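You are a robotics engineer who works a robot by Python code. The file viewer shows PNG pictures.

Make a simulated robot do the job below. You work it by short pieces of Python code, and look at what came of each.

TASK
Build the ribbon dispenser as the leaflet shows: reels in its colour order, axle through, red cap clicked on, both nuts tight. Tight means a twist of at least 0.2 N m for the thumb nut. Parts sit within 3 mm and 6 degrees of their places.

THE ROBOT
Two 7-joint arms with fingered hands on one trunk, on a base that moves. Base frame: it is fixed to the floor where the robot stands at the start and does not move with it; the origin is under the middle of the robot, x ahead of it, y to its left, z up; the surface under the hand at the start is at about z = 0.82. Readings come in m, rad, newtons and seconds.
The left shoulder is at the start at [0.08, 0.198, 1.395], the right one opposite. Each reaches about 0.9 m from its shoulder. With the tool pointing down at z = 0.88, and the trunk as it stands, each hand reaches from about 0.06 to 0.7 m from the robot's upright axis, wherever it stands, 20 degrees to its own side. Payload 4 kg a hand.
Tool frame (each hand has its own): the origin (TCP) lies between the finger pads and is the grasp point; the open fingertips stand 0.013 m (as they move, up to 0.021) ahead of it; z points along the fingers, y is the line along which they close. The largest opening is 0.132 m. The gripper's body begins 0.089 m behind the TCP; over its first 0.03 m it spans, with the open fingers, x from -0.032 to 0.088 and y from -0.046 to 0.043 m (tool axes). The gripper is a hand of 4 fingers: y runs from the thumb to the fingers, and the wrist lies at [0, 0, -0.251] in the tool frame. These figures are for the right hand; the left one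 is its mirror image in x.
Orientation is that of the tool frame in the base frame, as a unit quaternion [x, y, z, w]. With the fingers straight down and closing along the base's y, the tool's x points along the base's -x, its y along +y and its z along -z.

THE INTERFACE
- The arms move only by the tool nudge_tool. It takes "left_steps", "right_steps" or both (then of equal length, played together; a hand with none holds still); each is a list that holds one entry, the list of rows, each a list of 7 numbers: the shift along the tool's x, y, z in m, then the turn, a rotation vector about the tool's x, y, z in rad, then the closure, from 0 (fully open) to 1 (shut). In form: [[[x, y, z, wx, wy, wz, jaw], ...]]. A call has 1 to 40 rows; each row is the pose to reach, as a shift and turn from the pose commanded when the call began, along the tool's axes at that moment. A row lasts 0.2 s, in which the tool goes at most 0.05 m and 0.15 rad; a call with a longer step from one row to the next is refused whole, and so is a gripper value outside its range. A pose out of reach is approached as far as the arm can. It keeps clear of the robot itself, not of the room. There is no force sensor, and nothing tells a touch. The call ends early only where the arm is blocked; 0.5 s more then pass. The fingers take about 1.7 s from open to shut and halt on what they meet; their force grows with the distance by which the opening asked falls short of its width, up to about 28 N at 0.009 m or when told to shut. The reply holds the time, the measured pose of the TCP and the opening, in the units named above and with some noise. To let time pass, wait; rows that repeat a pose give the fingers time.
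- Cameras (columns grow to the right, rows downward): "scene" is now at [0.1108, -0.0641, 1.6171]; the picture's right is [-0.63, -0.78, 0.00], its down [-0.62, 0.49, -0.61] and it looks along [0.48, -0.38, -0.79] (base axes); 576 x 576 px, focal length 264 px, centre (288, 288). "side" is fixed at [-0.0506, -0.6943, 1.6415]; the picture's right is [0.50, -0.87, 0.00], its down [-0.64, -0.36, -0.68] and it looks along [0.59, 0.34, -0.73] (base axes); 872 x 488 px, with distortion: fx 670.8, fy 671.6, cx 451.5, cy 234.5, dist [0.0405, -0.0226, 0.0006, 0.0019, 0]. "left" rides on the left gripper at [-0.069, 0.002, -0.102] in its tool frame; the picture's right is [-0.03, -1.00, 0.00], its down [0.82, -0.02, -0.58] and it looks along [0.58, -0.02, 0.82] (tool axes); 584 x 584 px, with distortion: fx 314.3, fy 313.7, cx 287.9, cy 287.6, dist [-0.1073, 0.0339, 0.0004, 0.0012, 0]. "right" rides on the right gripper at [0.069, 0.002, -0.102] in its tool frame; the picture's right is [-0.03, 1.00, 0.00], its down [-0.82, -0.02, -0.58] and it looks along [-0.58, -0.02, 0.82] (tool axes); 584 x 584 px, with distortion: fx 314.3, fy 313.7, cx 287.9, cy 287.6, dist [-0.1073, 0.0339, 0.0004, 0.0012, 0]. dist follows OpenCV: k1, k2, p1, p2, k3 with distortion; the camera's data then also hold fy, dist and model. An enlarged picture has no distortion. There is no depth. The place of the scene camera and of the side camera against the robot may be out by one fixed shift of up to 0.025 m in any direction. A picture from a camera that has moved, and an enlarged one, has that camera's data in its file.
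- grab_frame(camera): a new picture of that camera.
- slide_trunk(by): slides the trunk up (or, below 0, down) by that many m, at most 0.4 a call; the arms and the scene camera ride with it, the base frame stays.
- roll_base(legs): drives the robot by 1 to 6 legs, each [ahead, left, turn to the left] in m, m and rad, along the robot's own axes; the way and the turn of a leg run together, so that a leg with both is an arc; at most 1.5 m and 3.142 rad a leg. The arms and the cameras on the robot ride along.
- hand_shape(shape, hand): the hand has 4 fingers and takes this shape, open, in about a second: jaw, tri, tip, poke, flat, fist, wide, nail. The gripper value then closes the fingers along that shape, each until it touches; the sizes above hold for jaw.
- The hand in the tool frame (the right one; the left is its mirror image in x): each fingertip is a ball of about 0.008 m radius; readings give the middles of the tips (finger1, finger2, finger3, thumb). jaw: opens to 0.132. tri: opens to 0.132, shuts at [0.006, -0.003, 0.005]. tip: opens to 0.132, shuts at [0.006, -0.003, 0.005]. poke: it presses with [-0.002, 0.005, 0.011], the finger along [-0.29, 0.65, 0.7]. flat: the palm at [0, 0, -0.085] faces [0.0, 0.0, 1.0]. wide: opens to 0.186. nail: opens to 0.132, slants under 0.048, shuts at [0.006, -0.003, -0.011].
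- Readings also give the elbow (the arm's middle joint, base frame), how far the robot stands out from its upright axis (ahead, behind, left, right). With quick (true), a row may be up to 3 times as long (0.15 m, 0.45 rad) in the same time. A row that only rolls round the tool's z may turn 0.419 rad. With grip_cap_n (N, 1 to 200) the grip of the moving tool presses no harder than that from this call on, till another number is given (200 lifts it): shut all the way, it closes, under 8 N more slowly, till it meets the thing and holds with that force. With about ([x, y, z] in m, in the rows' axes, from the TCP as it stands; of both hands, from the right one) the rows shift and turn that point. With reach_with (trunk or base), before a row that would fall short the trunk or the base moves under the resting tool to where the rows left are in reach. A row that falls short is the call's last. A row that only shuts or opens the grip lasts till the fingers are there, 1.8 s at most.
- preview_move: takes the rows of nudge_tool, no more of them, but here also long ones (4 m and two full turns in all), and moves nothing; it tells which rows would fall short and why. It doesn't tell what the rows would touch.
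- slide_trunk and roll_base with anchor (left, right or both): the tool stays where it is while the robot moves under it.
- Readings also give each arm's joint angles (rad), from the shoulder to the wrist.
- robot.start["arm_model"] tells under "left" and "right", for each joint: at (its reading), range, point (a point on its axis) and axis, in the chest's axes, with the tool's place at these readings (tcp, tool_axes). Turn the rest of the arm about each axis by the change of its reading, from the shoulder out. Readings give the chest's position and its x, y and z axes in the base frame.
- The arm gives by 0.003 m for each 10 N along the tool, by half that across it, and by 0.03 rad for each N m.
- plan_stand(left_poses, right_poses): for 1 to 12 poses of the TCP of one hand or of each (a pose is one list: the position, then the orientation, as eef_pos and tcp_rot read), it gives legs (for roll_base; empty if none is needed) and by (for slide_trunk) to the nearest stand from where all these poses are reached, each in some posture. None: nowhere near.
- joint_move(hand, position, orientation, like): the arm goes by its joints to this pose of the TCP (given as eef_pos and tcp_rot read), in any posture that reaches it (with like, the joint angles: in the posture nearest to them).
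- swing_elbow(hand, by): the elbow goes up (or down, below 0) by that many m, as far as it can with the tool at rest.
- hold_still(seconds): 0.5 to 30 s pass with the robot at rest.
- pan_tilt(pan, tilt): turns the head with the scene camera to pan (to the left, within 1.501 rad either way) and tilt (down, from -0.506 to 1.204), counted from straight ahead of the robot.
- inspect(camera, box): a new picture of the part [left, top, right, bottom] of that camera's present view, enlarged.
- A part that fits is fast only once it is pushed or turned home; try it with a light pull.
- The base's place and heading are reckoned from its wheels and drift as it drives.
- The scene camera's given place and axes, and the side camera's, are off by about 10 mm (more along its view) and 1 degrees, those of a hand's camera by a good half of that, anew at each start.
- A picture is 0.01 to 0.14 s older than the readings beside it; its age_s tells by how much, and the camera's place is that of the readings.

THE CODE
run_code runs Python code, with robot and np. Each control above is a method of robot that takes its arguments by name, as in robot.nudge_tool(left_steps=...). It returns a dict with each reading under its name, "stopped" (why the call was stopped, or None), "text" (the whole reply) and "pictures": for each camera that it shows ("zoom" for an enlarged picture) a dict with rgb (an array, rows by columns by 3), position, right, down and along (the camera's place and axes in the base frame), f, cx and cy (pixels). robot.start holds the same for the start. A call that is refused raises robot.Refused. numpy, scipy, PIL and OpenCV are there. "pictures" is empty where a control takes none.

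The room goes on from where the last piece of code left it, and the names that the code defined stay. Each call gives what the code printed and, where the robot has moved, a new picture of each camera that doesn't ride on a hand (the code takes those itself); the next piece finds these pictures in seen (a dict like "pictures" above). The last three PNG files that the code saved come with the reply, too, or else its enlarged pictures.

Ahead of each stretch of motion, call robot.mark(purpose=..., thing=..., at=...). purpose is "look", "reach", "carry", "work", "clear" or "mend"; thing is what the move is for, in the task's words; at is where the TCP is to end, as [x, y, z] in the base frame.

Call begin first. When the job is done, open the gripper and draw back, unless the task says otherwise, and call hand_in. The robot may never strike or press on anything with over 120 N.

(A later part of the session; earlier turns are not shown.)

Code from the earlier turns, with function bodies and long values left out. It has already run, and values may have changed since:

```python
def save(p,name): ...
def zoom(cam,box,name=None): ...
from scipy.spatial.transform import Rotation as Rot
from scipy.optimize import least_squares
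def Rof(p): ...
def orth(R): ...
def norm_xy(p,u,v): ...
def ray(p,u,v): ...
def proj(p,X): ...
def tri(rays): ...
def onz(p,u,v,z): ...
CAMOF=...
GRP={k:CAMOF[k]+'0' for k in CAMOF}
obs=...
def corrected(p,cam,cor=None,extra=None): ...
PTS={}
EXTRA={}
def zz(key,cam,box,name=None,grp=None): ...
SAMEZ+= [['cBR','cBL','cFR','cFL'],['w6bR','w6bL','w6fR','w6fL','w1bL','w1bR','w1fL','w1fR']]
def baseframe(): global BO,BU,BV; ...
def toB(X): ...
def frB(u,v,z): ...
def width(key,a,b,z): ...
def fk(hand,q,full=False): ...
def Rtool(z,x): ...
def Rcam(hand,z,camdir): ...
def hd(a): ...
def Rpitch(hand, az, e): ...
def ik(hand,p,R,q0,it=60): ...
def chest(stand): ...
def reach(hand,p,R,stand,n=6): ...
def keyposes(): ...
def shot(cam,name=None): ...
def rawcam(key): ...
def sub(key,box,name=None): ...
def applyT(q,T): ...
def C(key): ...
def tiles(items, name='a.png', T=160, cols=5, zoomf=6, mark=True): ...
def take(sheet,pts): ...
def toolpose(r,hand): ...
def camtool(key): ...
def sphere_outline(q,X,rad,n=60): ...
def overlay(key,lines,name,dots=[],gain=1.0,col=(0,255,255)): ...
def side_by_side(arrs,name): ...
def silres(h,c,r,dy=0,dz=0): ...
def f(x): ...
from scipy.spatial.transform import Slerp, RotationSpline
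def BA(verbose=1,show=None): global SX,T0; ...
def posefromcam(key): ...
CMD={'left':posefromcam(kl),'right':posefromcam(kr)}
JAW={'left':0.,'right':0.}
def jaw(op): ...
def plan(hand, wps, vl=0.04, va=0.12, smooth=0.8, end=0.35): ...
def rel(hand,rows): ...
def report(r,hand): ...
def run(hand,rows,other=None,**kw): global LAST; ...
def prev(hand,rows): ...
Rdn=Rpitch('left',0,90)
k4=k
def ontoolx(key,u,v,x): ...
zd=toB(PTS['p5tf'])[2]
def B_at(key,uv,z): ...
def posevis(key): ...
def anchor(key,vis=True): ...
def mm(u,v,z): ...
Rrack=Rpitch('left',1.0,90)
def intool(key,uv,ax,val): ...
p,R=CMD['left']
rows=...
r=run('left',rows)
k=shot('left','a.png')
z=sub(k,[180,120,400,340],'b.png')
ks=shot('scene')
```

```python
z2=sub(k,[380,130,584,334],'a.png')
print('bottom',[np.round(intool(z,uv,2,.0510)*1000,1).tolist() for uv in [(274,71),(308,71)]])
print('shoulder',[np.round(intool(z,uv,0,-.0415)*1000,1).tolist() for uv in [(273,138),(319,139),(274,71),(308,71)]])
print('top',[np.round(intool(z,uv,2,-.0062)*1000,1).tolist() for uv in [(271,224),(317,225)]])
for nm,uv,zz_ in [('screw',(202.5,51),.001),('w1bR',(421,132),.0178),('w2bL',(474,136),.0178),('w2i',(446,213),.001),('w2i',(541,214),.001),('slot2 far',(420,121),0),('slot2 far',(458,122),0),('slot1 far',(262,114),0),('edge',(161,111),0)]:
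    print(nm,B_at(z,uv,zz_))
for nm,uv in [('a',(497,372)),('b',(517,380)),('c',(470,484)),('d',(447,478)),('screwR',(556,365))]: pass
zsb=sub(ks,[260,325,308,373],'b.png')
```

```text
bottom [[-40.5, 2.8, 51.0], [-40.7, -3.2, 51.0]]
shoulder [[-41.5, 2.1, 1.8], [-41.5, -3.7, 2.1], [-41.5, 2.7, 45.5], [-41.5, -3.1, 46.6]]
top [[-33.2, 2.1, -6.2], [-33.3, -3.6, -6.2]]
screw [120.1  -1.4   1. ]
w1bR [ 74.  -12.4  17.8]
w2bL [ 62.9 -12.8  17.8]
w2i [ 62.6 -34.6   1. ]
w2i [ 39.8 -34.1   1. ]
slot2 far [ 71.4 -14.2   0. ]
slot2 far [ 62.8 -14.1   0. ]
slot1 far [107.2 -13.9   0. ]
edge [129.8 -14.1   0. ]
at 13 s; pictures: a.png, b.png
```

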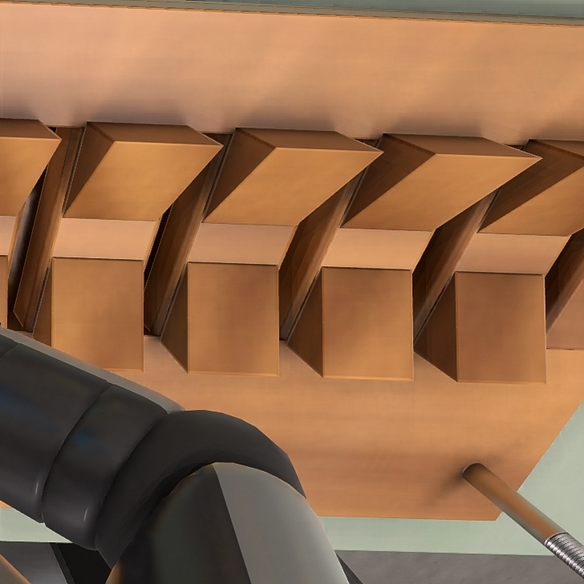

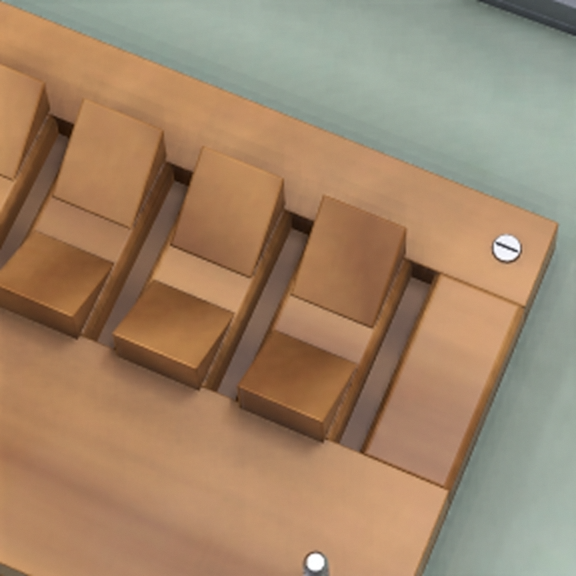

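```python
obs['screwL'].append((z,202.5,51)); obs['w1bR'].append((z,421,132))
obs['w6fL'].append((z2,457,381)); obs['w6fR'].append((z2,546,383)); obs['cFR'].append((z2,495,521))
obs['screwR'].append((zsb,506.5,248)); obs['studR'].append((zsb,315.5,562)); obs['cBR'].append((zsb,557,224))
for n,uv in {'w6bL':(323,196),'w6bR':(405,227),'w6fL':(240,388),'w6fR':(324,422),'w6iL':(291,294),'w6iR':(372,326)}.items(): obs[n].append((zsb,*uv))
obs['w5bL']=[(z2,435,154),(zsb,203,146)];obs['w5bR']=[(z2,542,159),(zsb,284,178)];obs['w5fL']=[(z2,323,377),(zsb,114,337)];obs['w5fR']=[(z2,414,381),(zsb,198,371)]
obs['w4bL']=[(z2,276,148),(zsb,84,99)];obs['w4bR']=[(z2,383,152),(zsb,164,131)]
SAMEZ[7]+=['w5bL','w5bR','w5fL','w5fR','w4bL','w4bR']
BA(2,show=[n for n in obs if n[0]=='w' and n[1].isdigit()]+['screwL','studL','studR','cFR'])
print(toB(posevis(k)[0])*1000, Rot.from_matrix(posevis(k)[1]@Rdn.T).as_rotvec())
print([B_at(zsb,uv,0).tolist() for uv in [(412,262),(440,273),(366,452),(338,441)]])
```

```text
rms 0.6873402366938933 T0 [-0.0026  0.0002  0.0022] SX [ 8.1539 -0.1211  0.0209]
  big p7tn D4 side0 [ 2.2745 -3.7426]
  big p5tf D4 side0 [-4.2644  1.1705]
  big rackBR D4 side0 [ 0.5543 -2.8926]
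left [ 0.9  1.6 -0.1  1.3  2.9 -9.7] sd [0.5 1.  1.5 1.8 1.4 1.6]
right [ 2.9  2.3 11.4  2.4 -3.8 -1.6] sd [0.5 1.  1.5 1.6 1.8 1.7]
left0 [-0.05  0.3   0.03 -0.76  0.27  0.76]
left1 [-1.2   0.34 -0.   -0.62 -1.08 -0.24]
left49 [ 0.26 -0.45  0.22  0.69  0.03  0.55]
left56 [ 0.1  -0.33 -0.64  0.82  0.35 -1.7 ]
right0 [-0.03 -0.17  0.82  0.49 -0.08  0.12]
right2 [-0.13  0.02 -0.54 -0.33 -0.19 -0.11]
BO [ 0.524  -0.2311  0.8376] 67.06049881719859
screwL [ 0.5708 -0.1204  0.8386] [120.2   0.    1. ] [0.7 0.6 1.7]
studL [ 0.472  -0.0873  0.8839] [ 112.2 -103.9   46.3] [0.8 0.7 1.7]
studR [ 0.3845 -0.2939  0.8839] [-112.3 -103.9   46.3] [0.6 0.5 1.7]
cFR [ 0.36   -0.3029  0.8377] [-130.1 -123.1    0.1] [0.6 0.6 1.7]
w6bR [ 0.4762 -0.3155  0.8551] [-96.3 -11.1  17.5] [0.6 0.5 1.7]
w6bL [ 0.4848 -0.2947  0.8553] [-73.8 -11.3  17.8] [0.6 0.5 1.7]
w6fR [ 0.4265 -0.2948  0.855 ] [-96.7 -64.9  17.5] [0.6 0.5 1.7]
w6fL [ 0.4354 -0.2738  0.8552] [-73.9 -64.9  17.6] [0.6 0.5 1.7]
w6iR [ 0.4564 -0.3071  0.8379] [-96.3 -32.6   0.3] [0.6 0.5 1.8]
w6iL [ 0.4649 -0.2864  0.8383] [-73.9 -32.9   0.7] [0.6 0.5 1.8]
w1bL [ 0.5515 -0.1387  0.8551] [ 95.8 -10.7  17.6] [0.8 0.6 1.7]
w1bR [ 0.5426 -0.1589  0.8551] [ 73.7 -11.   17.6] [0.7 0.6 1.7]
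w1fL [ 0.5021 -0.1171  0.8552] [ 96.4 -64.6  17.7] [0.7 0.6 1.7]
w1fR [ 0.4929 -0.138   0.855 ] [ 73.6 -64.9  17.4] [0.7 0.6 1.7]
w1iL [ 0.5311 -0.1293  0.8393] [ 96.5 -33.1   1.8] [0.7 0.6 1.8]
w1iR [ 0.5222 -0.1501  0.8392] [ 73.9 -33.2   1.6] [0.7 0.6 1.8]
w5bL [ 0.4982 -0.2635  0.8552] [-39.9 -11.1  17.6] [0.6 0.5 1.7]
w5bR [ 0.4893 -0.2845  0.8553] [-62.7 -11.2  17.8] [0.6 0.5 1.7]
w5fL [ 0.448  -0.2427  0.8549] [-40.3 -65.4  17.4] [0.6 0.5 1.7]
w5fR [ 0.4391 -0.2638  0.8551] [-63.2 -65.4  17.6] [0.6 0.5 1.7]
w4bL [ 0.5113 -0.2322  0.8551] [ -6.  -11.2  17.6] [0.6 0.5 1.7]
w4bR [ 0.5024 -0.2533  0.8551] [-28.8 -11.2  17.5] [0.6 0.5 1.7]
[101.5131 -38.1131  87.2874] [-0.0059 -0.0022  0.0032]
[[-99.0, -12.7, 0.0], [-106.8, -12.6, 0.0], [-107.2, -62.8, 0.0], [-99.7, -62.9, 0.0]]
at 13 s; pictures: none, as the robot has not moved
```

```python
anchor(k)
MODEL={'screwL':(120.2,0,1),'screwR':(-120.2,0,1),'studL':(112.2,-103.9,46.3),'studR':(-112.2,-103.9,46.3),'cBL':(130,12.1,0),'cBR':(-130,12.1,0),'cFL':(130,-123,0),'cFR':(-130,-123,0)}
for i in range(1,7):
    c=85-34*(i-1)
    for s,du in[('L',11.3),('R',-11.3)]:
        MODEL[f'w{i}b{s}']=(c+du,-11.1,17.6);MODEL[f'w{i}f{s}']=(c+du,-64.9,17.6);MODEL[f'w{i}i{s}']=(c+du,-32.9,1.0)
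def locate(key,pts,rot=False):
    # correct this picture's pose from known points: pts = [(zoomkey,name or xyz,u,v)]
    g=GRP[key]
    def f(x):
        EXTRA[g]=x; r=[]
        for zk,n,u,v in pts:
            X=(mm(*MODEL[n]) if n in MODEL else PTS[n]) if isinstance(n,str) else n
            r+=list(proj(C(zk),X)-[u,v])
        return np.r_[r,x/np.array([.001]*3+[.0012]*3)]
    s=least_squares(f,np.zeros(6),x_scale=.001); EXTRA[g]=s.x
    p,R=posevis(key); print('res',np.round(s.fun[:-6],1),'extra',np.round(s.x*1000,1),'TCP',np.round(toB(p)*1000,1)); return p,R
r=run('left',plan('left',[(mm(102.3,-39.2,66),Rdn,None,.3)]))
k=shot('left'); print(toB(posefromcam(k)[0])*1000)
z=sub(k,[200,90,400,290],'a.png')
ks=shot('scene'); zs=sub(ks,[205,305,265,365],'b.png')
```

```text
anchor left [101.5 -38.1  87.3]
t=13.5 left stop=None B=[101.8 -39.1  63.9] err(uvz)=[-0.5  0.1 -2.1] rot=[ 1.  4. -5.] gap=0.0117 q=[-0.061, -0.175, 0.62, 1.429, 2.232, 2.395, -2.82]
[102.5124 -39.2635  61.6417]
at 14 s; pictures: scene, side, a.png, b.png
```

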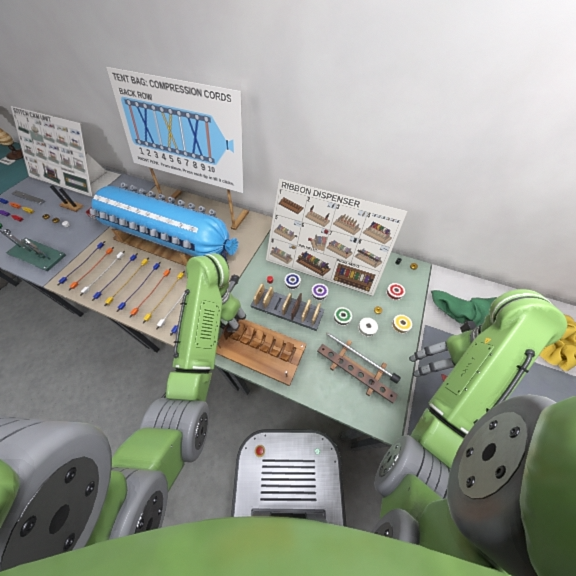

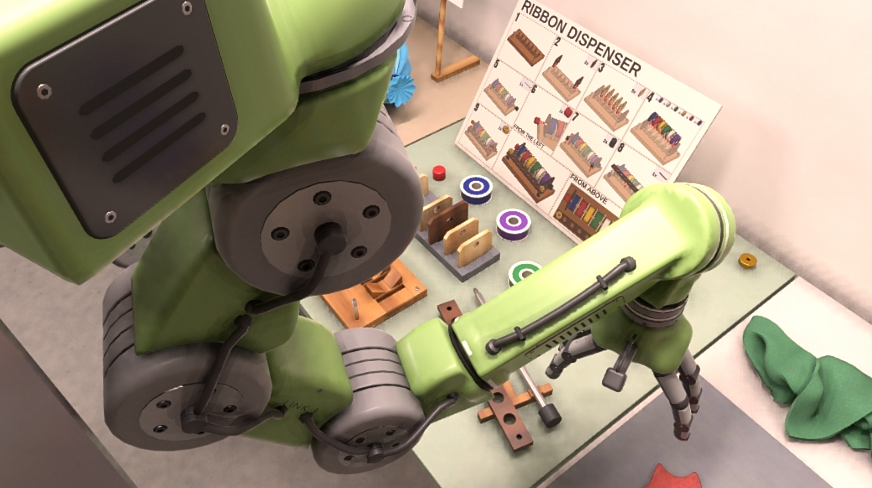

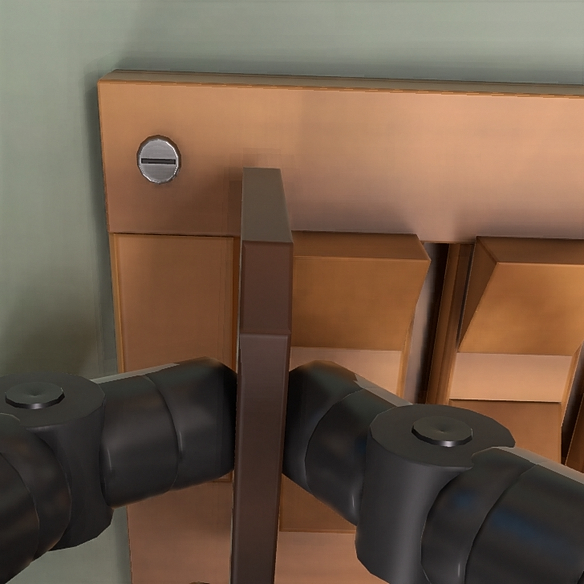

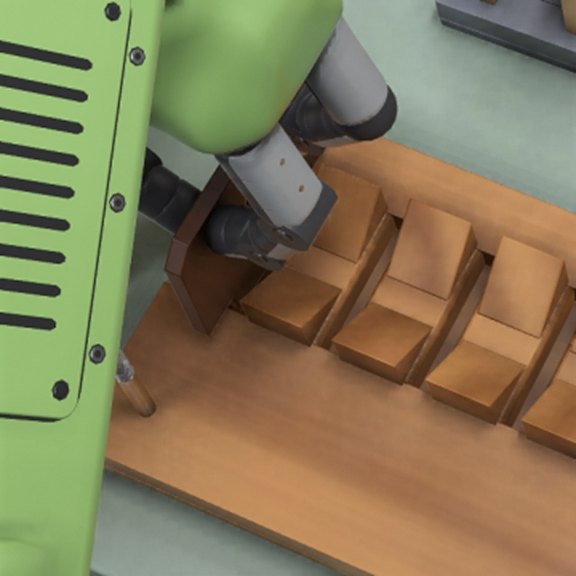

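```python
print(r['chest position'],r['trunk travel left (down, up)'])
z2=sub(k,[400,110,584,294],'a.png')
locate(k,[(z,'screwL',158.5,159),(z,'w1bR',431,260),(z,'w2bL',496,263),(z,'w2iL',458,352),(z,'cBL',98,80)])
print('bottom',[np.round(intool(z,uv,2,.0510)*1000,1).tolist() for uv in [(243,168),(280,168)]])
```

```text
[0.0727, -0.295, 1.3975] [-0.804, 0.036]
res [-0.1  1.7 -1.4  0.4  1.6 -0.5  0.4 -0.2 -0.4 -1.2] extra [ 0.1  1.3 -1.7 -0.1  0.2 -0.2] TCP [102.4 -39.4  63.7]
bottom [[-40.8, 3.0, 51.0], [-41.0, -3.0, 51.0]]
at 14 s; pictures: a.png
```

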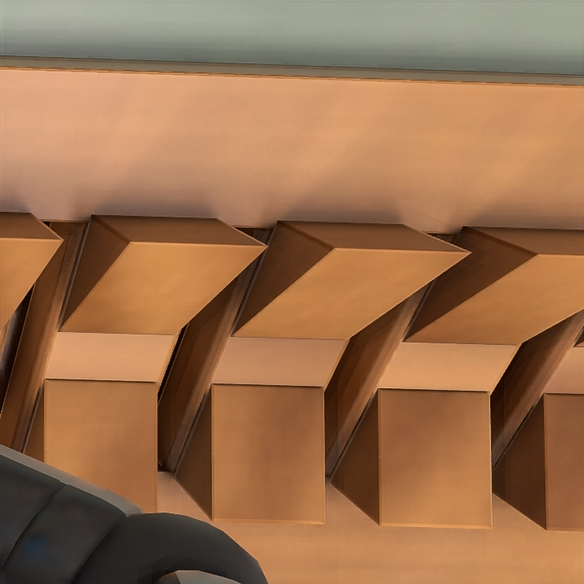

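```python
SIGP=np.array([.0008]*3+[.0012]*3)
def line(hand,p1,n,R=None,j=None):
    p0,R0=CMD[hand]; R=R0 if R is None else R; j0=JAW[hand]; j=j0 if j is None else j
    sl=Slerp([0,1],Rot.from_matrix([R0,R]))
    return [(p0+(p1-p0)*t,sl(t).as_matrix(),j0+(j-j0)*t) for t in np.linspace(0,1,n+1)[1:]]
CMD['left']=(posevis(k)[0],CMD['left'][1])
robot.mark(purpose='work',thing='dark end plate',at=mm(102,-39.2,50).tolist())
r=run('left',line('left',mm(102.1,-39.2,49),5)); print(r['left_fingertips'],r['chest position'])
k=shot('left'); print(toB(posefromcam(k)[0])*1000)
z=sub(k,[200,60,400,260],'a.png')
ks=shot('scene'); zs=sub(ks,[205,305,265,365],'b.png')
```

```text
t=14.8 left stop=None B=[102.3 -37.4  49.8] err(uvz)=[0.2 1.8 0.8] rot=[ 1.  4. -7.] gap=0.0117 q=[-0.061, -0.161, 0.574, 1.428, 2.279, 2.328, -2.775]
[[-0.0179, 0.0069, 0.0024], [0.019, 0.0068, 0.0024], [0.0177, -0.0086, 0.0015], [-0.019, -0.0076, 0.0019]] [0.0709, -0.2947, 1.3972]
[101.2332 -38.1601  49.8275]
at 15 s; pictures: scene, side, a.png, b.png
```

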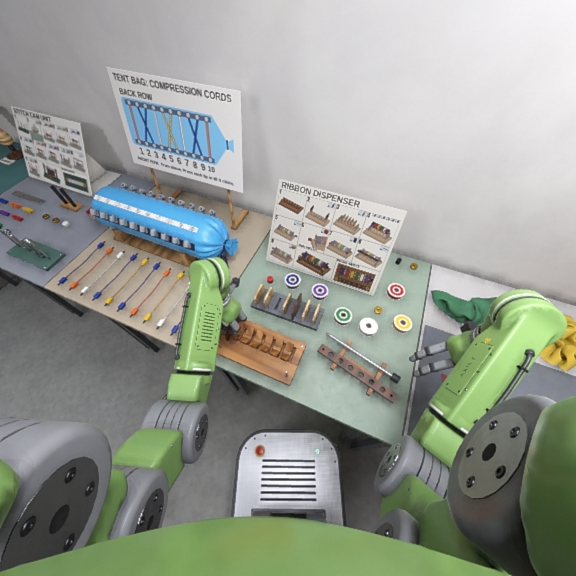

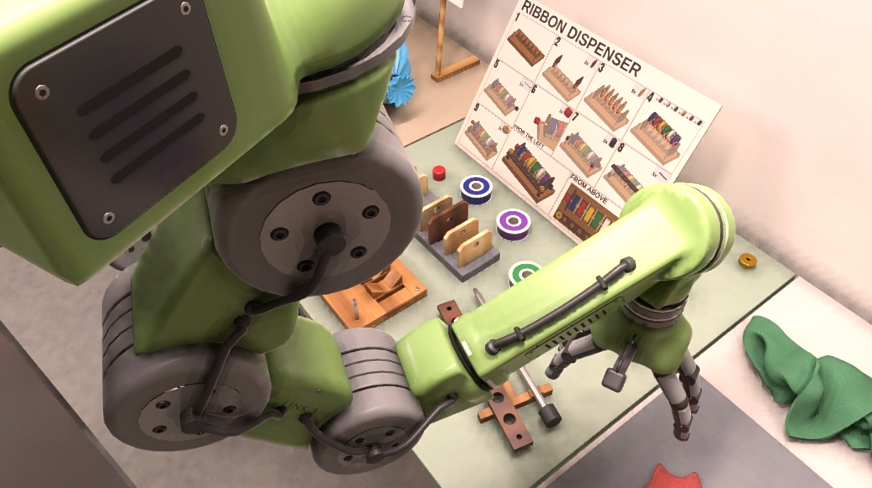

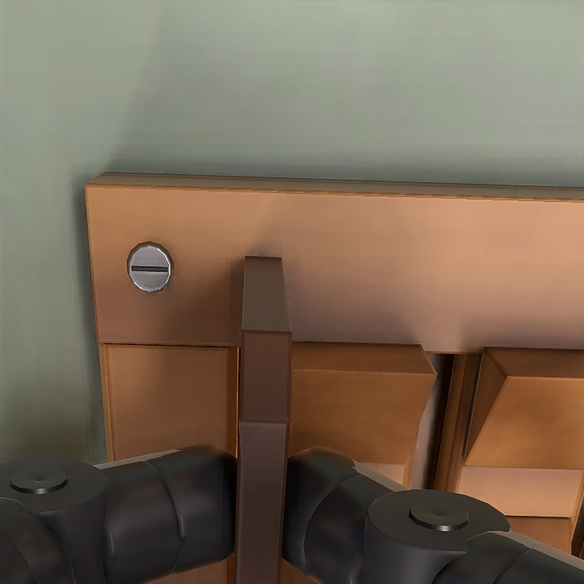

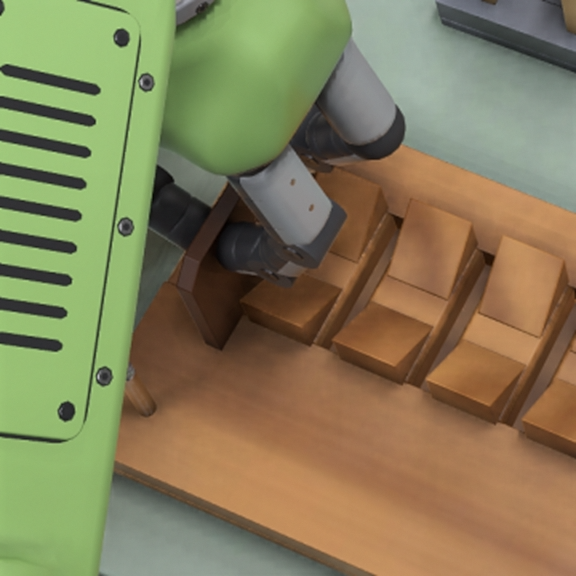

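```python
locate(k,[(z,'screwL',150,267),(z,'w1bR',437,374),(z,'w2bL',506,377),(z,'w2iL',461,466),(z,'cBL',85,184)])
print('far bottom on z=0',B_at(z,(245,257),0),B_at(z,(282,258),0))
def onplane(key,uv,n,X0):
    o,d=ray(C(key),*uv); return o+d*((X0-o)@n)/(d@n)
print('scene near bottom',B_at(zs,(221,348),0),toB(onplane(zs,(221,348),BU,mm(99,0,0)))*1000, 'ref', B_at(zs,(312,343),0),B_at(zs,(404,383),0))
```

```text
res [-0.6  1.9 -2.2  0.1  0.5 -0.9  2.8 -0.5 -0.1 -0.3] extra [-0.6  1.2 -0.5 -0.3  0.7 -1. ] TCP [101.8 -38.9  50.9]
far bottom on z=0 [104.3   2.1   0. ] [98.2  2.1  0. ]
scene near bottom [100.4 -76.6   0. ] [ 99.     -77.5786   3.6397] ref [ 73.7 -63.4   0. ] [ 39.4 -63.8   0. ]
at 15 s; pictures: none, as the robot has not moved
```

```python
r=run('left',line('left',mm(102.1,-39.2,46),2)); print(r['left_fingertips'],r['chest position'])
k=shot('left'); print(toB(posefromcam(k)[0])*1000)
z=sub(k,[200,60,400,260],'a.png')
ks=shot('scene'); zs=sub(ks,[205,305,265,365],'b.png')
```

```text
t=15.6 left stop=None B=[102.  -37.5  49.5] err(uvz)=[-0.1  1.7  3.5] rot=[-5.  5. -7.] gap=0.0118 q=[-0.061, -0.161, 0.571, 1.431, 2.285, 2.321, -2.768]
[[-0.0179, 0.0069, 0.0024], [0.019, 0.0068, 0.0024], [0.0177, -0.0086, 0.0015], [-0.019, -0.0076, 0.0019]] [0.0691, -0.2965, 1.3965]
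[101.284  -37.6557  49.4876]
at 16 s; pictures: scene, side, a.png, b.png
```

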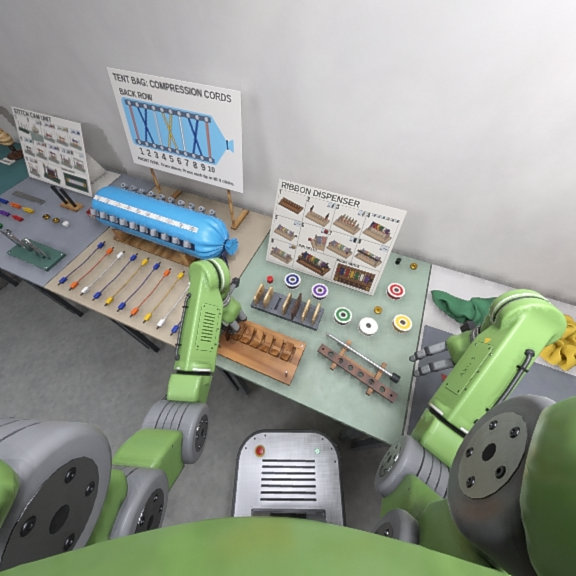

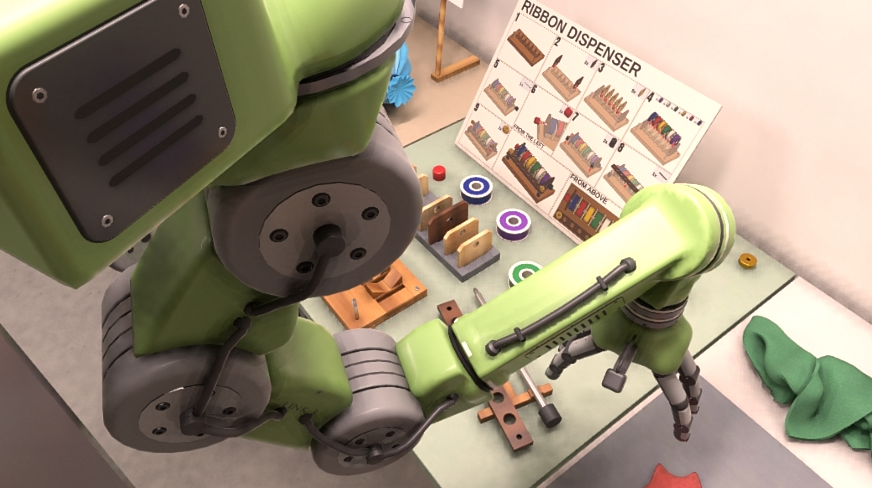

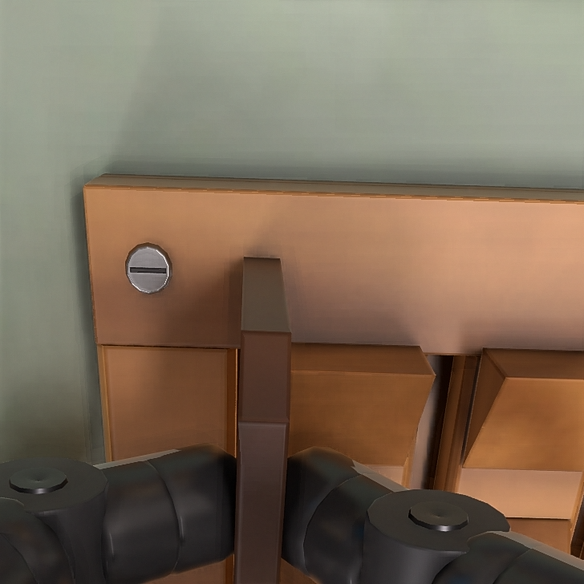

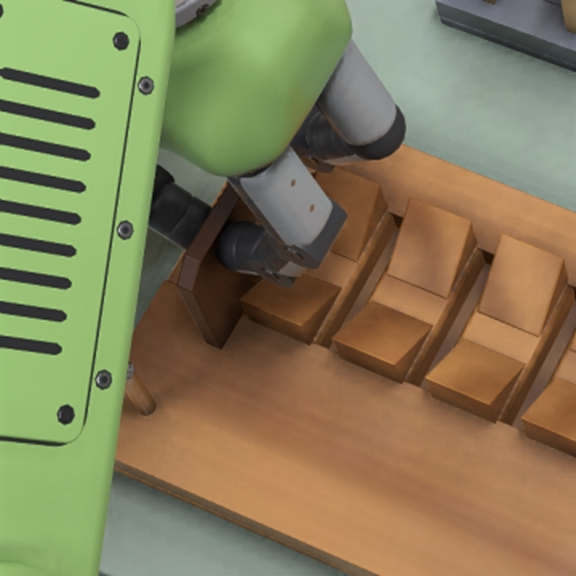

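```python
robot.mark(purpose='clear',thing='dark end plate',at=mm(102,-39,80).tolist())
p,R=CMD['left']
r=run('left',[(mm(102.1,-39.2,49.5),R,1.0),(mm(102.1,-39.2,49.5),R,jaw(.022))])
robot.mark(purpose='reach',thing='second dark end plate',at=mm(-56.7,107,51).tolist())
rows=plan('left',[(mm(102.1,-39.2,88),Rdn,None,.7),(mm(-56.7,107,95),Rrack,None),(mm(-56.7,107,51),Rrack,None,.45)])
r=run('left',rows)
k=shot('left'); print(toB(posefromcam(k)[0])*1000)
z=sub(k,[180,150,400,370],'a.png')
ks=shot('scene'); zs=sub(ks,[205,305,265,365],'b.png')
```

```text
t=17.3 left stop=None B=[102.4 -39.5  50.5] err(uvz)=[ 0.3 -0.3  1. ] rot=[ 3.  4. -7.] gap=0.0221 q=[-0.061, -0.166, 0.578, 1.431, 2.278, 2.33, -2.777]
t=19.9 left stop=None B=[-57.8 108.7  50.1] err(uvz)=[-1.1  1.7 -0.9] rot=[ 2.  2. -9.] gap=0.0216 q=[-0.468, 0.368, 0.333, 1.0, 2.424, 2.098, -2.206]
[-58.3655 106.9332  50.4702]
at 20 s; pictures: scene, side, a.png, b.png
```

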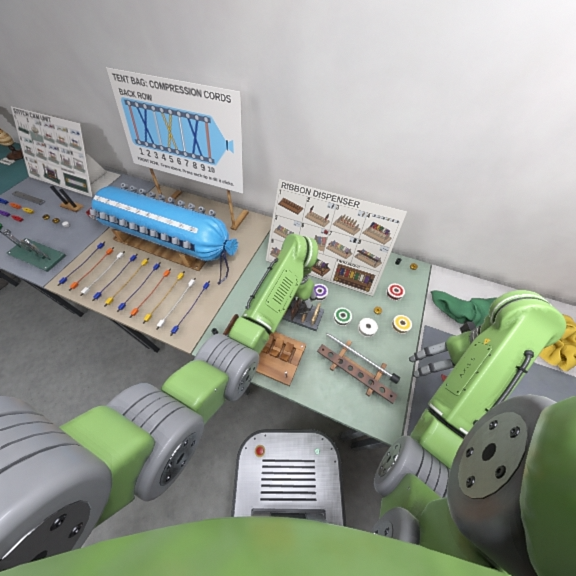

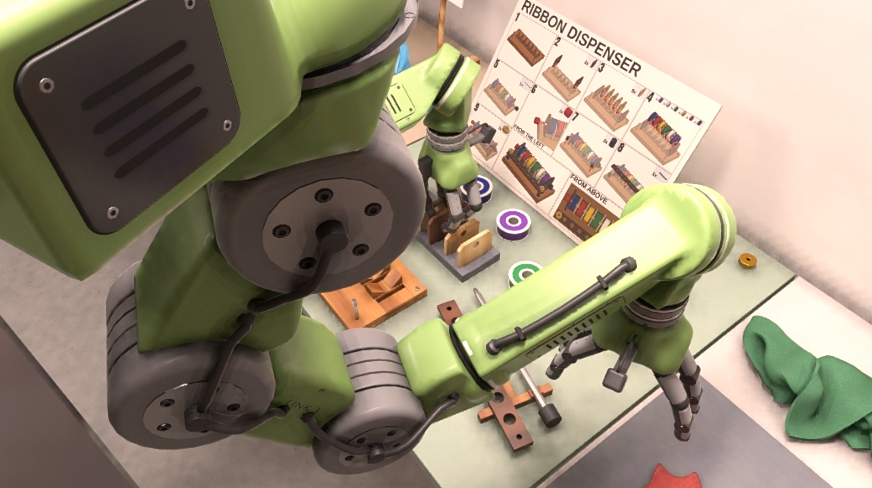

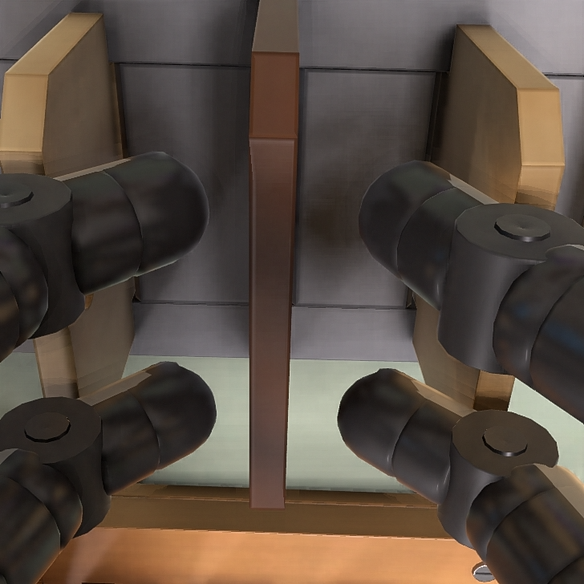

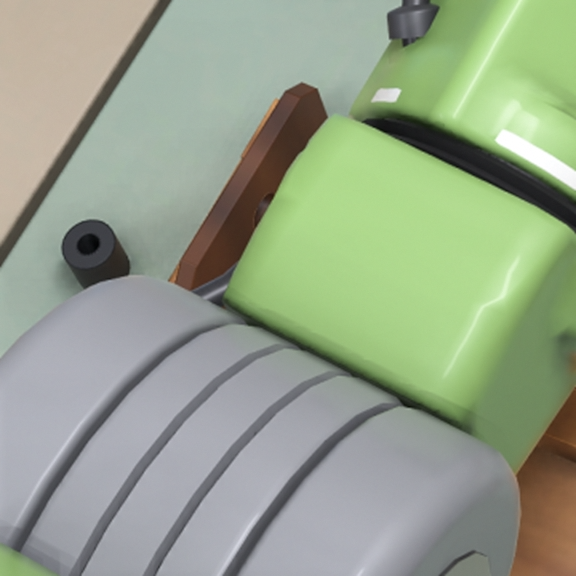

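```python
def platefit(z,uvs,ztop):
    P=np.array([intool(z,uv,2,ztop) for uv in uvs]); far=P[:2].mean(0); near=P[2:].mean(0)
    c=(far+near)/2; yaw=np.arctan2(near[1]-far[1],near[0]-far[0])
    print('plate centre (tool)',np.round(c*1000,1),'yaw mrad',round(yaw*1000),'len',round(np.linalg.norm(near-far)*1000,1),'thick',np.round(1000*abs(P[0,1]-P[1,1]),1)); return c,yaw
def shift_tool(hand,d,rz=0):
    p,R=CMD[hand]; return p+R@np.array(d),R@Rot.from_rotvec([0,0,rz]).as_matrix()
c,yaw=platefit(z,[(249,139),(296,139),(251,508),(285,508)],-.0064)
pc,Rc=posefromcam(k); pe,Re=toolpose(r,'left')
CMD['left']=((pc+pe)/2,Rc)
p,R=shift_tool('left',[0,c[1]+.0005,0],yaw)
r=run('left',[(p,R,jaw(.014)),(p,R,jaw(.008)),(p,R,1.0)])
k=shot('left'); z=sub(k,[180,150,400,370],'a.png')
u0,v0,z0=toB(CMD['left'][0])*1000
robot.mark(purpose='carry',thing='second dark end plate',at=mm(-102,-39,51).tolist())
rows=plan('left',[(mm(u0,v0,68),None,None,.25),(mm(u0,v0-8,125),None,None,.8),(mm(-102,-30,120),Rdn,None),(mm(-102,-39.3,80),Rdn,None,.5)])
r=run('left',rows)
k=shot('left'); print(toB(posefromcam(k)[0])*1000)
z=sub(k,[170,110,410,350],'b.png')
zd_=shot('side'); zoom('side',[330,230,450,330],'c.png')
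```

```text
plate centre (tool) [-2.2  1.7 -6.4] yaw mrad -14 len 63.2 thick 5.8
t=21.5 left stop=None B=[-54.9 107.6  50.1] err(uvz)=[ 1.  -0.2 -0.2] rot=[-0.  1.  5.] gap=0.0096 q=[-0.463, 0.361, 0.333, 1.004, 2.423, 2.1, -2.196]
t=24.1 left stop=None B=[-101.5  -39.    79.9] err(uvz)=[ 0.5  0.3 -0.1] rot=[ 4. -1. 11.] gap=0.0095 q=[-0.613, -0.236, 0.677, 1.478, 2.171, 2.484, -2.318]
[-102.2374  -39.9359   80.6299]
at 24 s; pictures: scene, side, a.png, b.png, c.png
```

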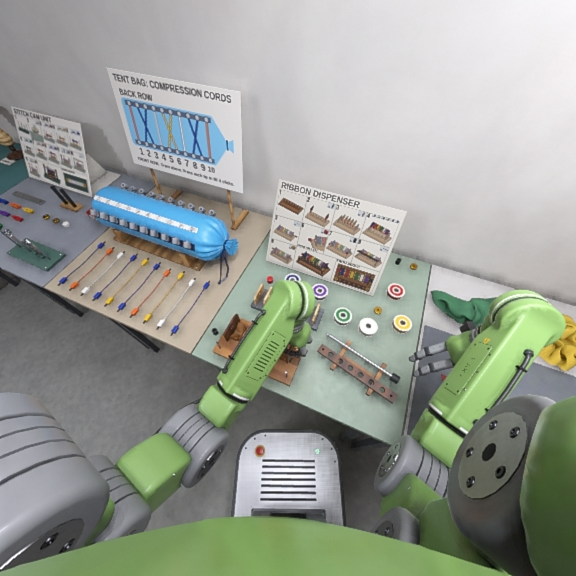

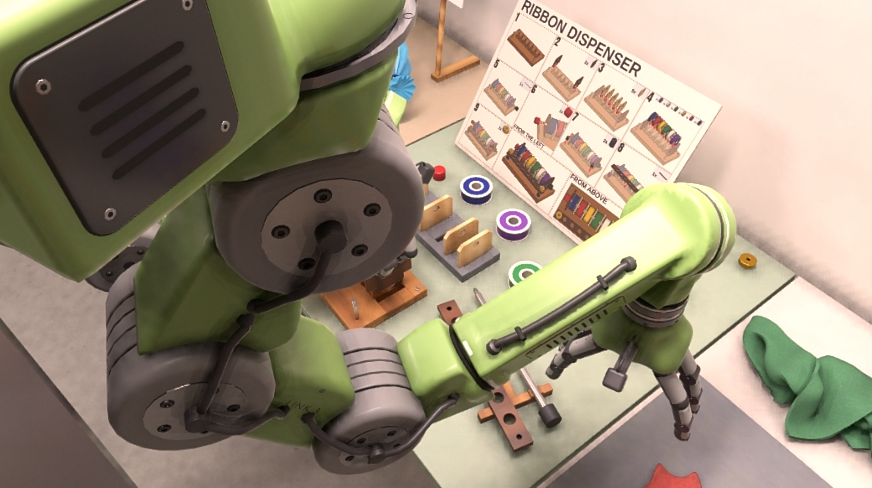

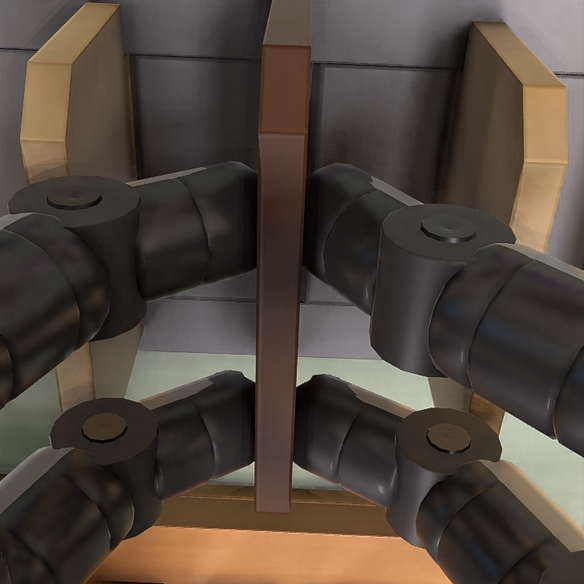

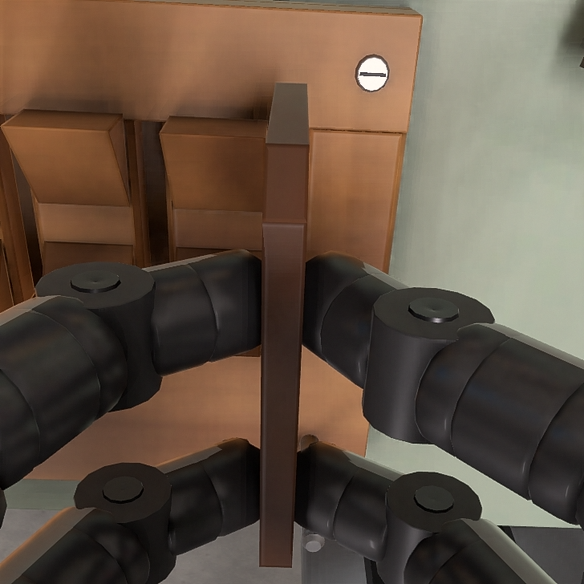

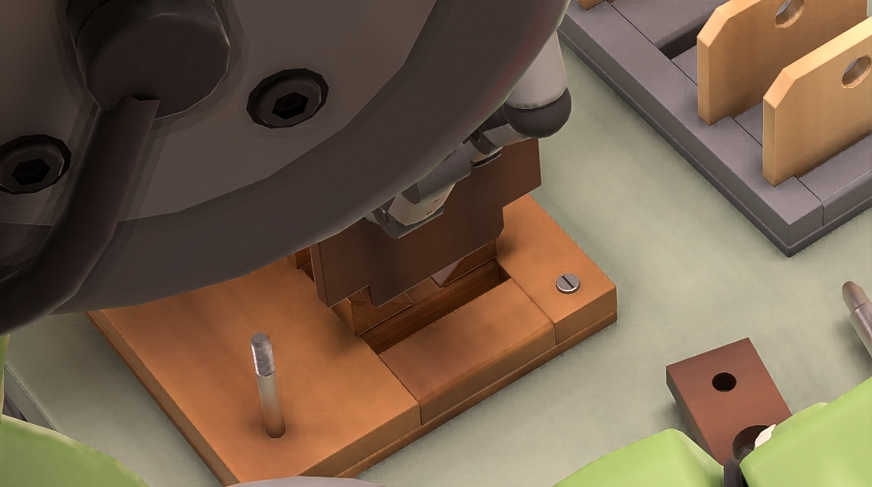

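```python
p,R=locate(k,[(z,'screwR',372.5,73),(z,'cBR',422,14),(z,'w5bL',2,126),(z,'w5bR',107,130),(z,'w6bL',160,133),(z,'studR',314,543),(z,'w5iL',38,203),(z,'w5iR',132,206)])
def held(z,k,top,bot,ztop,zbot):
    c,yaw=platefit(z,top,ztop); b=np.mean([intool(z,uv,2,zbot) for uv in bot],0)
    p,R=posevis(k)
    yb=b[1]-yaw*(b[0]-c[0])
    X=p+R@np.array([c[0],yb+(yb-c[1])*.2,zbot+.011]); ax=R@np.array([1,yaw,0])
    print('bottom far (tool)',np.round(b*1000,1),'tongue centre B',np.round(toB(X)*1000,1),'yaw vs slot mrad',round(1000*(ax@BU)/(ax@BV)))
    return toB(X),(ax@BU)/(ax@BV)
X,yw=held(z,k,[(262,222),(304,223),(260,566),(292,567)],[(275,84),(307,84)],-.0066,.0503)
```

```text
res [-0.1  0.1  0.5 -0.4  0.   0.1  0.3  0.7  0.1  0.1  0.2  0.1  1.3 -0.7 -2.5  0.1] extra [-0.4  0.4 -0.3  0.1 -0.1 -0.1] TCP [-101.9  -40.1   81.1]
plate centre (tool) [-2.3  0.6 -6.6] yaw mrad -12 len 65.1 thick 5.7
bottom far (tool) [-42.3   0.2  50.3] tongue centre B [-102.4  -38.1   19.8] yaw vs slot mrad 18
at 24 s; pictures: none, as the robot has not moved
```

```python
def Rz(a): return Rot.from_rotvec([0,0,a]).as_matrix()
def insert(k,X,yw,ut,zseat,press=2.5):
    p,R=posevis(k); CMD['left']=(p,CMD['left'][1]); u,v,z_=toB(p)*1000
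    u+=ut-X[0]*1000; v+=-37.8-X[1]*1000; R=Rz(-yw)@CMD['left'][1]
    rows=line('left',mm(u,v,zseat+18),2,R); p0=CMD['left']; CMD['left']=rows[-1][:2]
    rows+=line('left',mm(u,v,zseat+6),3); CMD['left']=p0
    r=run('left',rows); e=toB(r['left_eef_pos'])[2]*1000-(zseat+6)
    if e>3 or r['stopped']: print('NOT IN',e); return r,False
    r=run('left',line('left',mm(u,v,zseat-press),3)); return r,True
robot.mark(purpose='work',thing='second dark end plate',at=mm(-102,-39.8,50).tolist())
r,ok=insert(k,X,yw,-102,50.3)
k=shot('left'); print(toB(posefromcam(k)[0])*1000)
z=sub(k,[170,110,410,350],'b.png')
kd=shot('side'); zd_=sub(kd,[330,230,450,330],'c.png')
```

```text
t=25.4 left stop=None B=[-101.6  -39.7   55.7] err(uvz)=[-0.2  0.1 -0.6] rot=[ 0.  2. 11.] gap=0.0095 q=[-0.616, -0.215, 0.59, 1.482, 2.257, 2.361, -2.244]
t=26.4 left stop=None B=[-101.8  -42.2   47.2] err(uvz)=[-0.4 -2.4 -0.6] rot=[-4.  3.  9.] gap=0.0096 q=[-0.616, -0.208, 0.569, 1.48, 2.279, 2.327, -2.222]
[-103.1389  -41.6758   48.1127]
at 26 s; pictures: scene, side, b.png, c.png
```

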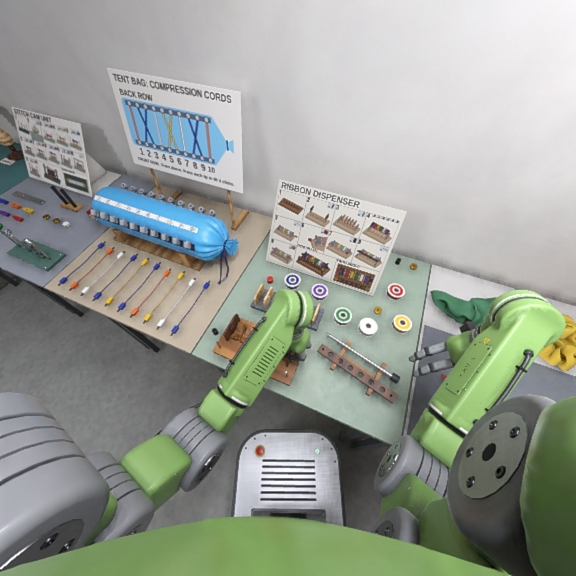

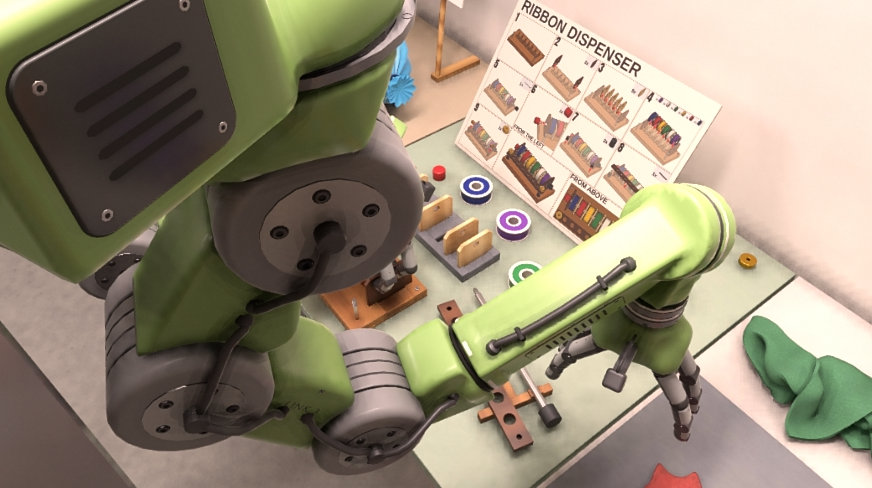

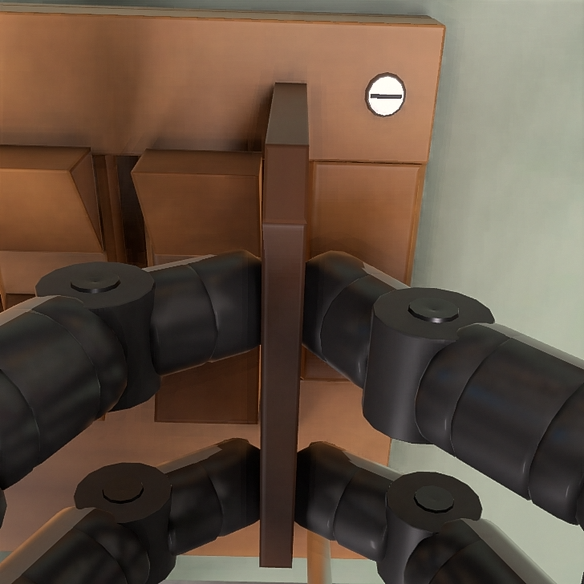

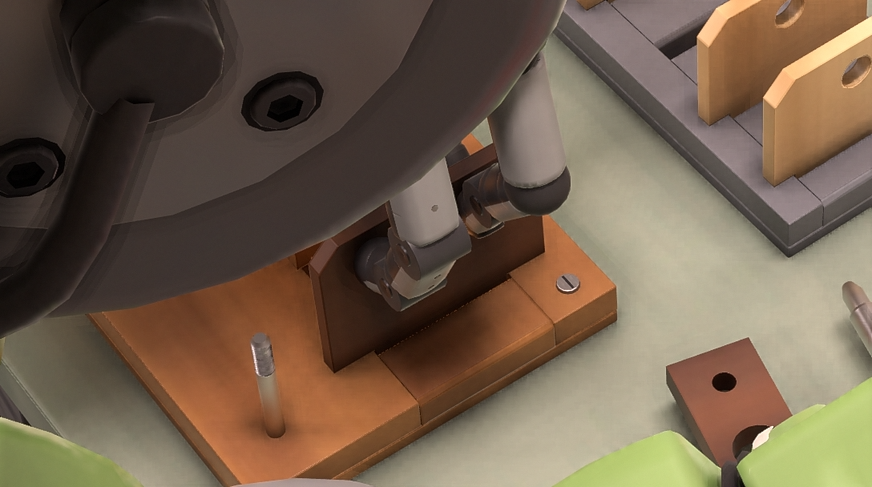

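```python
z2=sub(k,[0,110,200,310],'a.png')
p,R=locate(k,[(z,'screwR',385.5,94),(z,'cBR',446,25),(z,'w5bR',70,169),(z,'w6bL',131,171),(z,'w6fL',155,421),(z,'w6iL',156,254)])
print(B_at(z,(275,83),0),B_at(z,(307,84),0))
print('side',B_at(zd_,(333,371),0),B_at(zd_,(545,254),0),B_at(zd_,(568,284),.001),toB(onplane(zd_,(333,371),BU,mm(-105,0,0)))*1000)
ks=shot('scene'); zs=sub(ks,[205,305,253,353],'b.png')
```

```text
res [ 0.4  0.7 -0.4 -1.8 -1.4  1.2  1.   0.9  0.5 -1.2 -0.4  0.1] extra [-1.3  0.3 -0.6  0.4  0.1 -0.9] TCP [-101.8  -41.6   48.7]
[-99.    1.3   0. ] [-105.1    1.3    0. ]
side [-103.5  -77.8    0. ] [-105.5    1.4   -0. ] [-120.7   -0.4    1. ] [-105.      -78.5277    2.1137]
at 26 s; pictures: a.png, b.png
```

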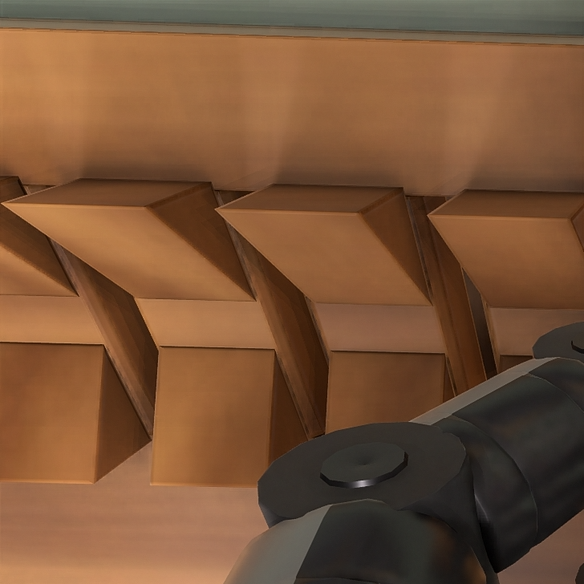

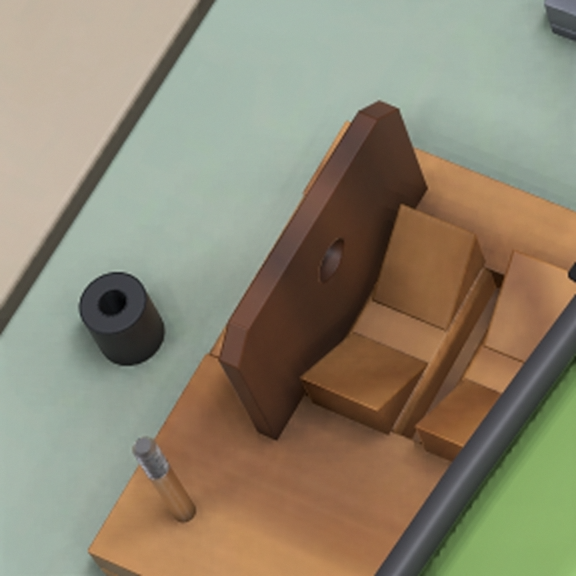

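```python
p,R=CMD['left']
r=run('left',line('left',p-[0,0,.003],2))
kd=shot('side'); zd_=sub(kd,[350,255,440,320],'c.png')
k=shot('left'); z=sub(k,[170,110,410,350],'b.png')
```

```text
t=26.9 left stop=None B=[-102.1  -42.    46.9] err(uvz)=[-0.6 -2.2  2.1] rot=[-6.  1.  9.] gap=0.0093 q=[-0.616, -0.206, 0.567, 1.48, 2.283, 2.323, -2.218]
at 27 s; pictures: scene, side, c.png, b.png
```

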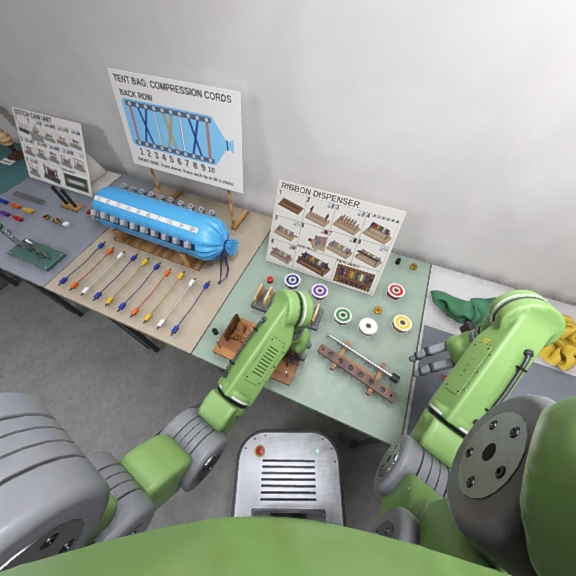

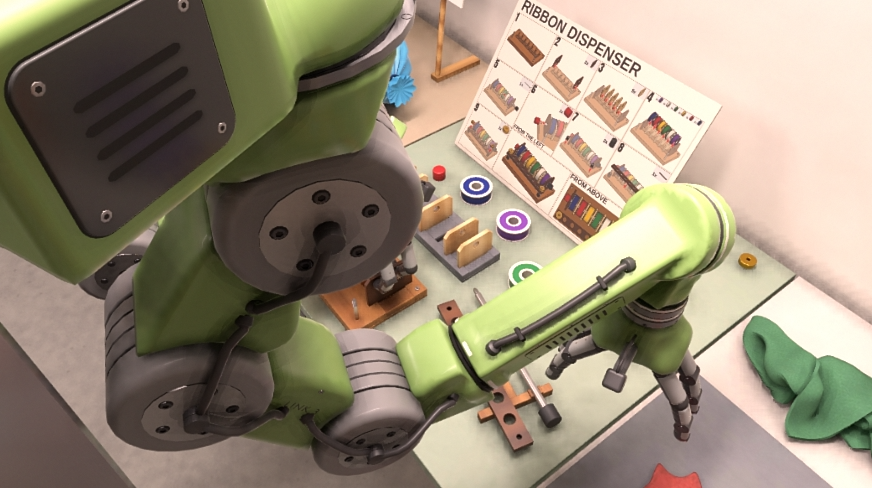

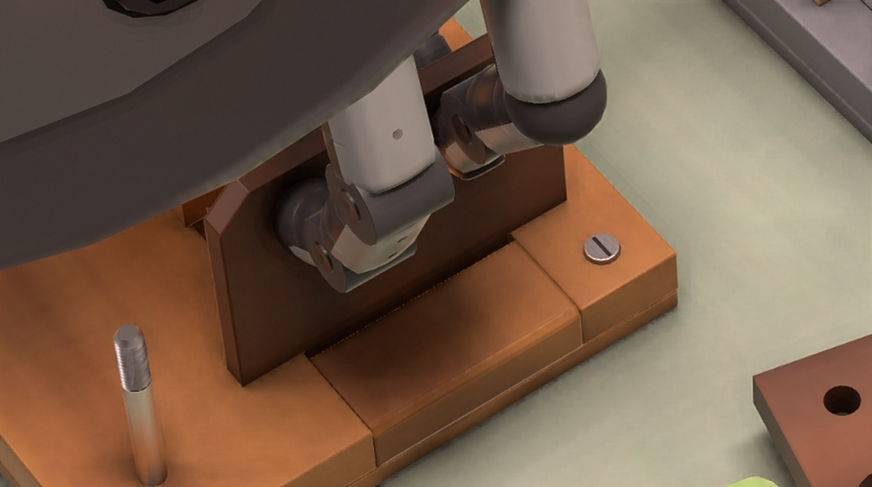

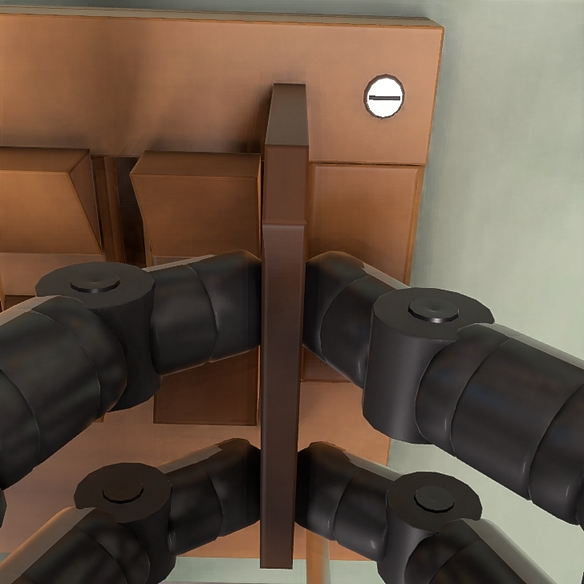

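```python
for nm,uv,x in [('dip L',(96,283),-.0285),('dip R',(433,309),-.0285),('far L',(122,489),.0075),('far R',(434,497),.0075),('L cap outer',(37,288),-.0275),('L cap inner',(154,285),-.0275),('R inner',(372,308),-.0275),('R outer',(494,315),-.0275),('farL o',(76,490),.0085),('farL i',(170,488),.0085),('farR i',(386,495),.0085),('farR o',(482,500),.0085)]:
    print(nm,np.round(intool(z,uv,0,x)*1000,1))
print(r['left_fingertips'])
```

```text
dip L [-28.5  25.2 -14.2]
dip R [-28.5 -18.4 -18.5]
far L [  7.5  25.5 -12.7]
far R [  7.5 -25.  -12.4]
L cap outer [-27.5  33.  -14.2]
L cap inner [-27.5  18.  -11.9]
R inner [-27.5 -10.9 -16.7]
R outer [-27.5 -26.6 -17.6]
farL o [  8.5  33.1 -12.1]
farL i [  8.5  18.1 -10.9]
farR i [  8.5 -17.4 -11.1]
farR o [  8.5 -33.2 -11.6]
[[-0.0185, 0.0073, 0.0032], [0.018, 0.0081, 0.0026], [0.0183, -0.009, 0.0023], [-0.0179, -0.0069, 0.003]]
at 27 s; pictures: none, as the robot has not moved
```

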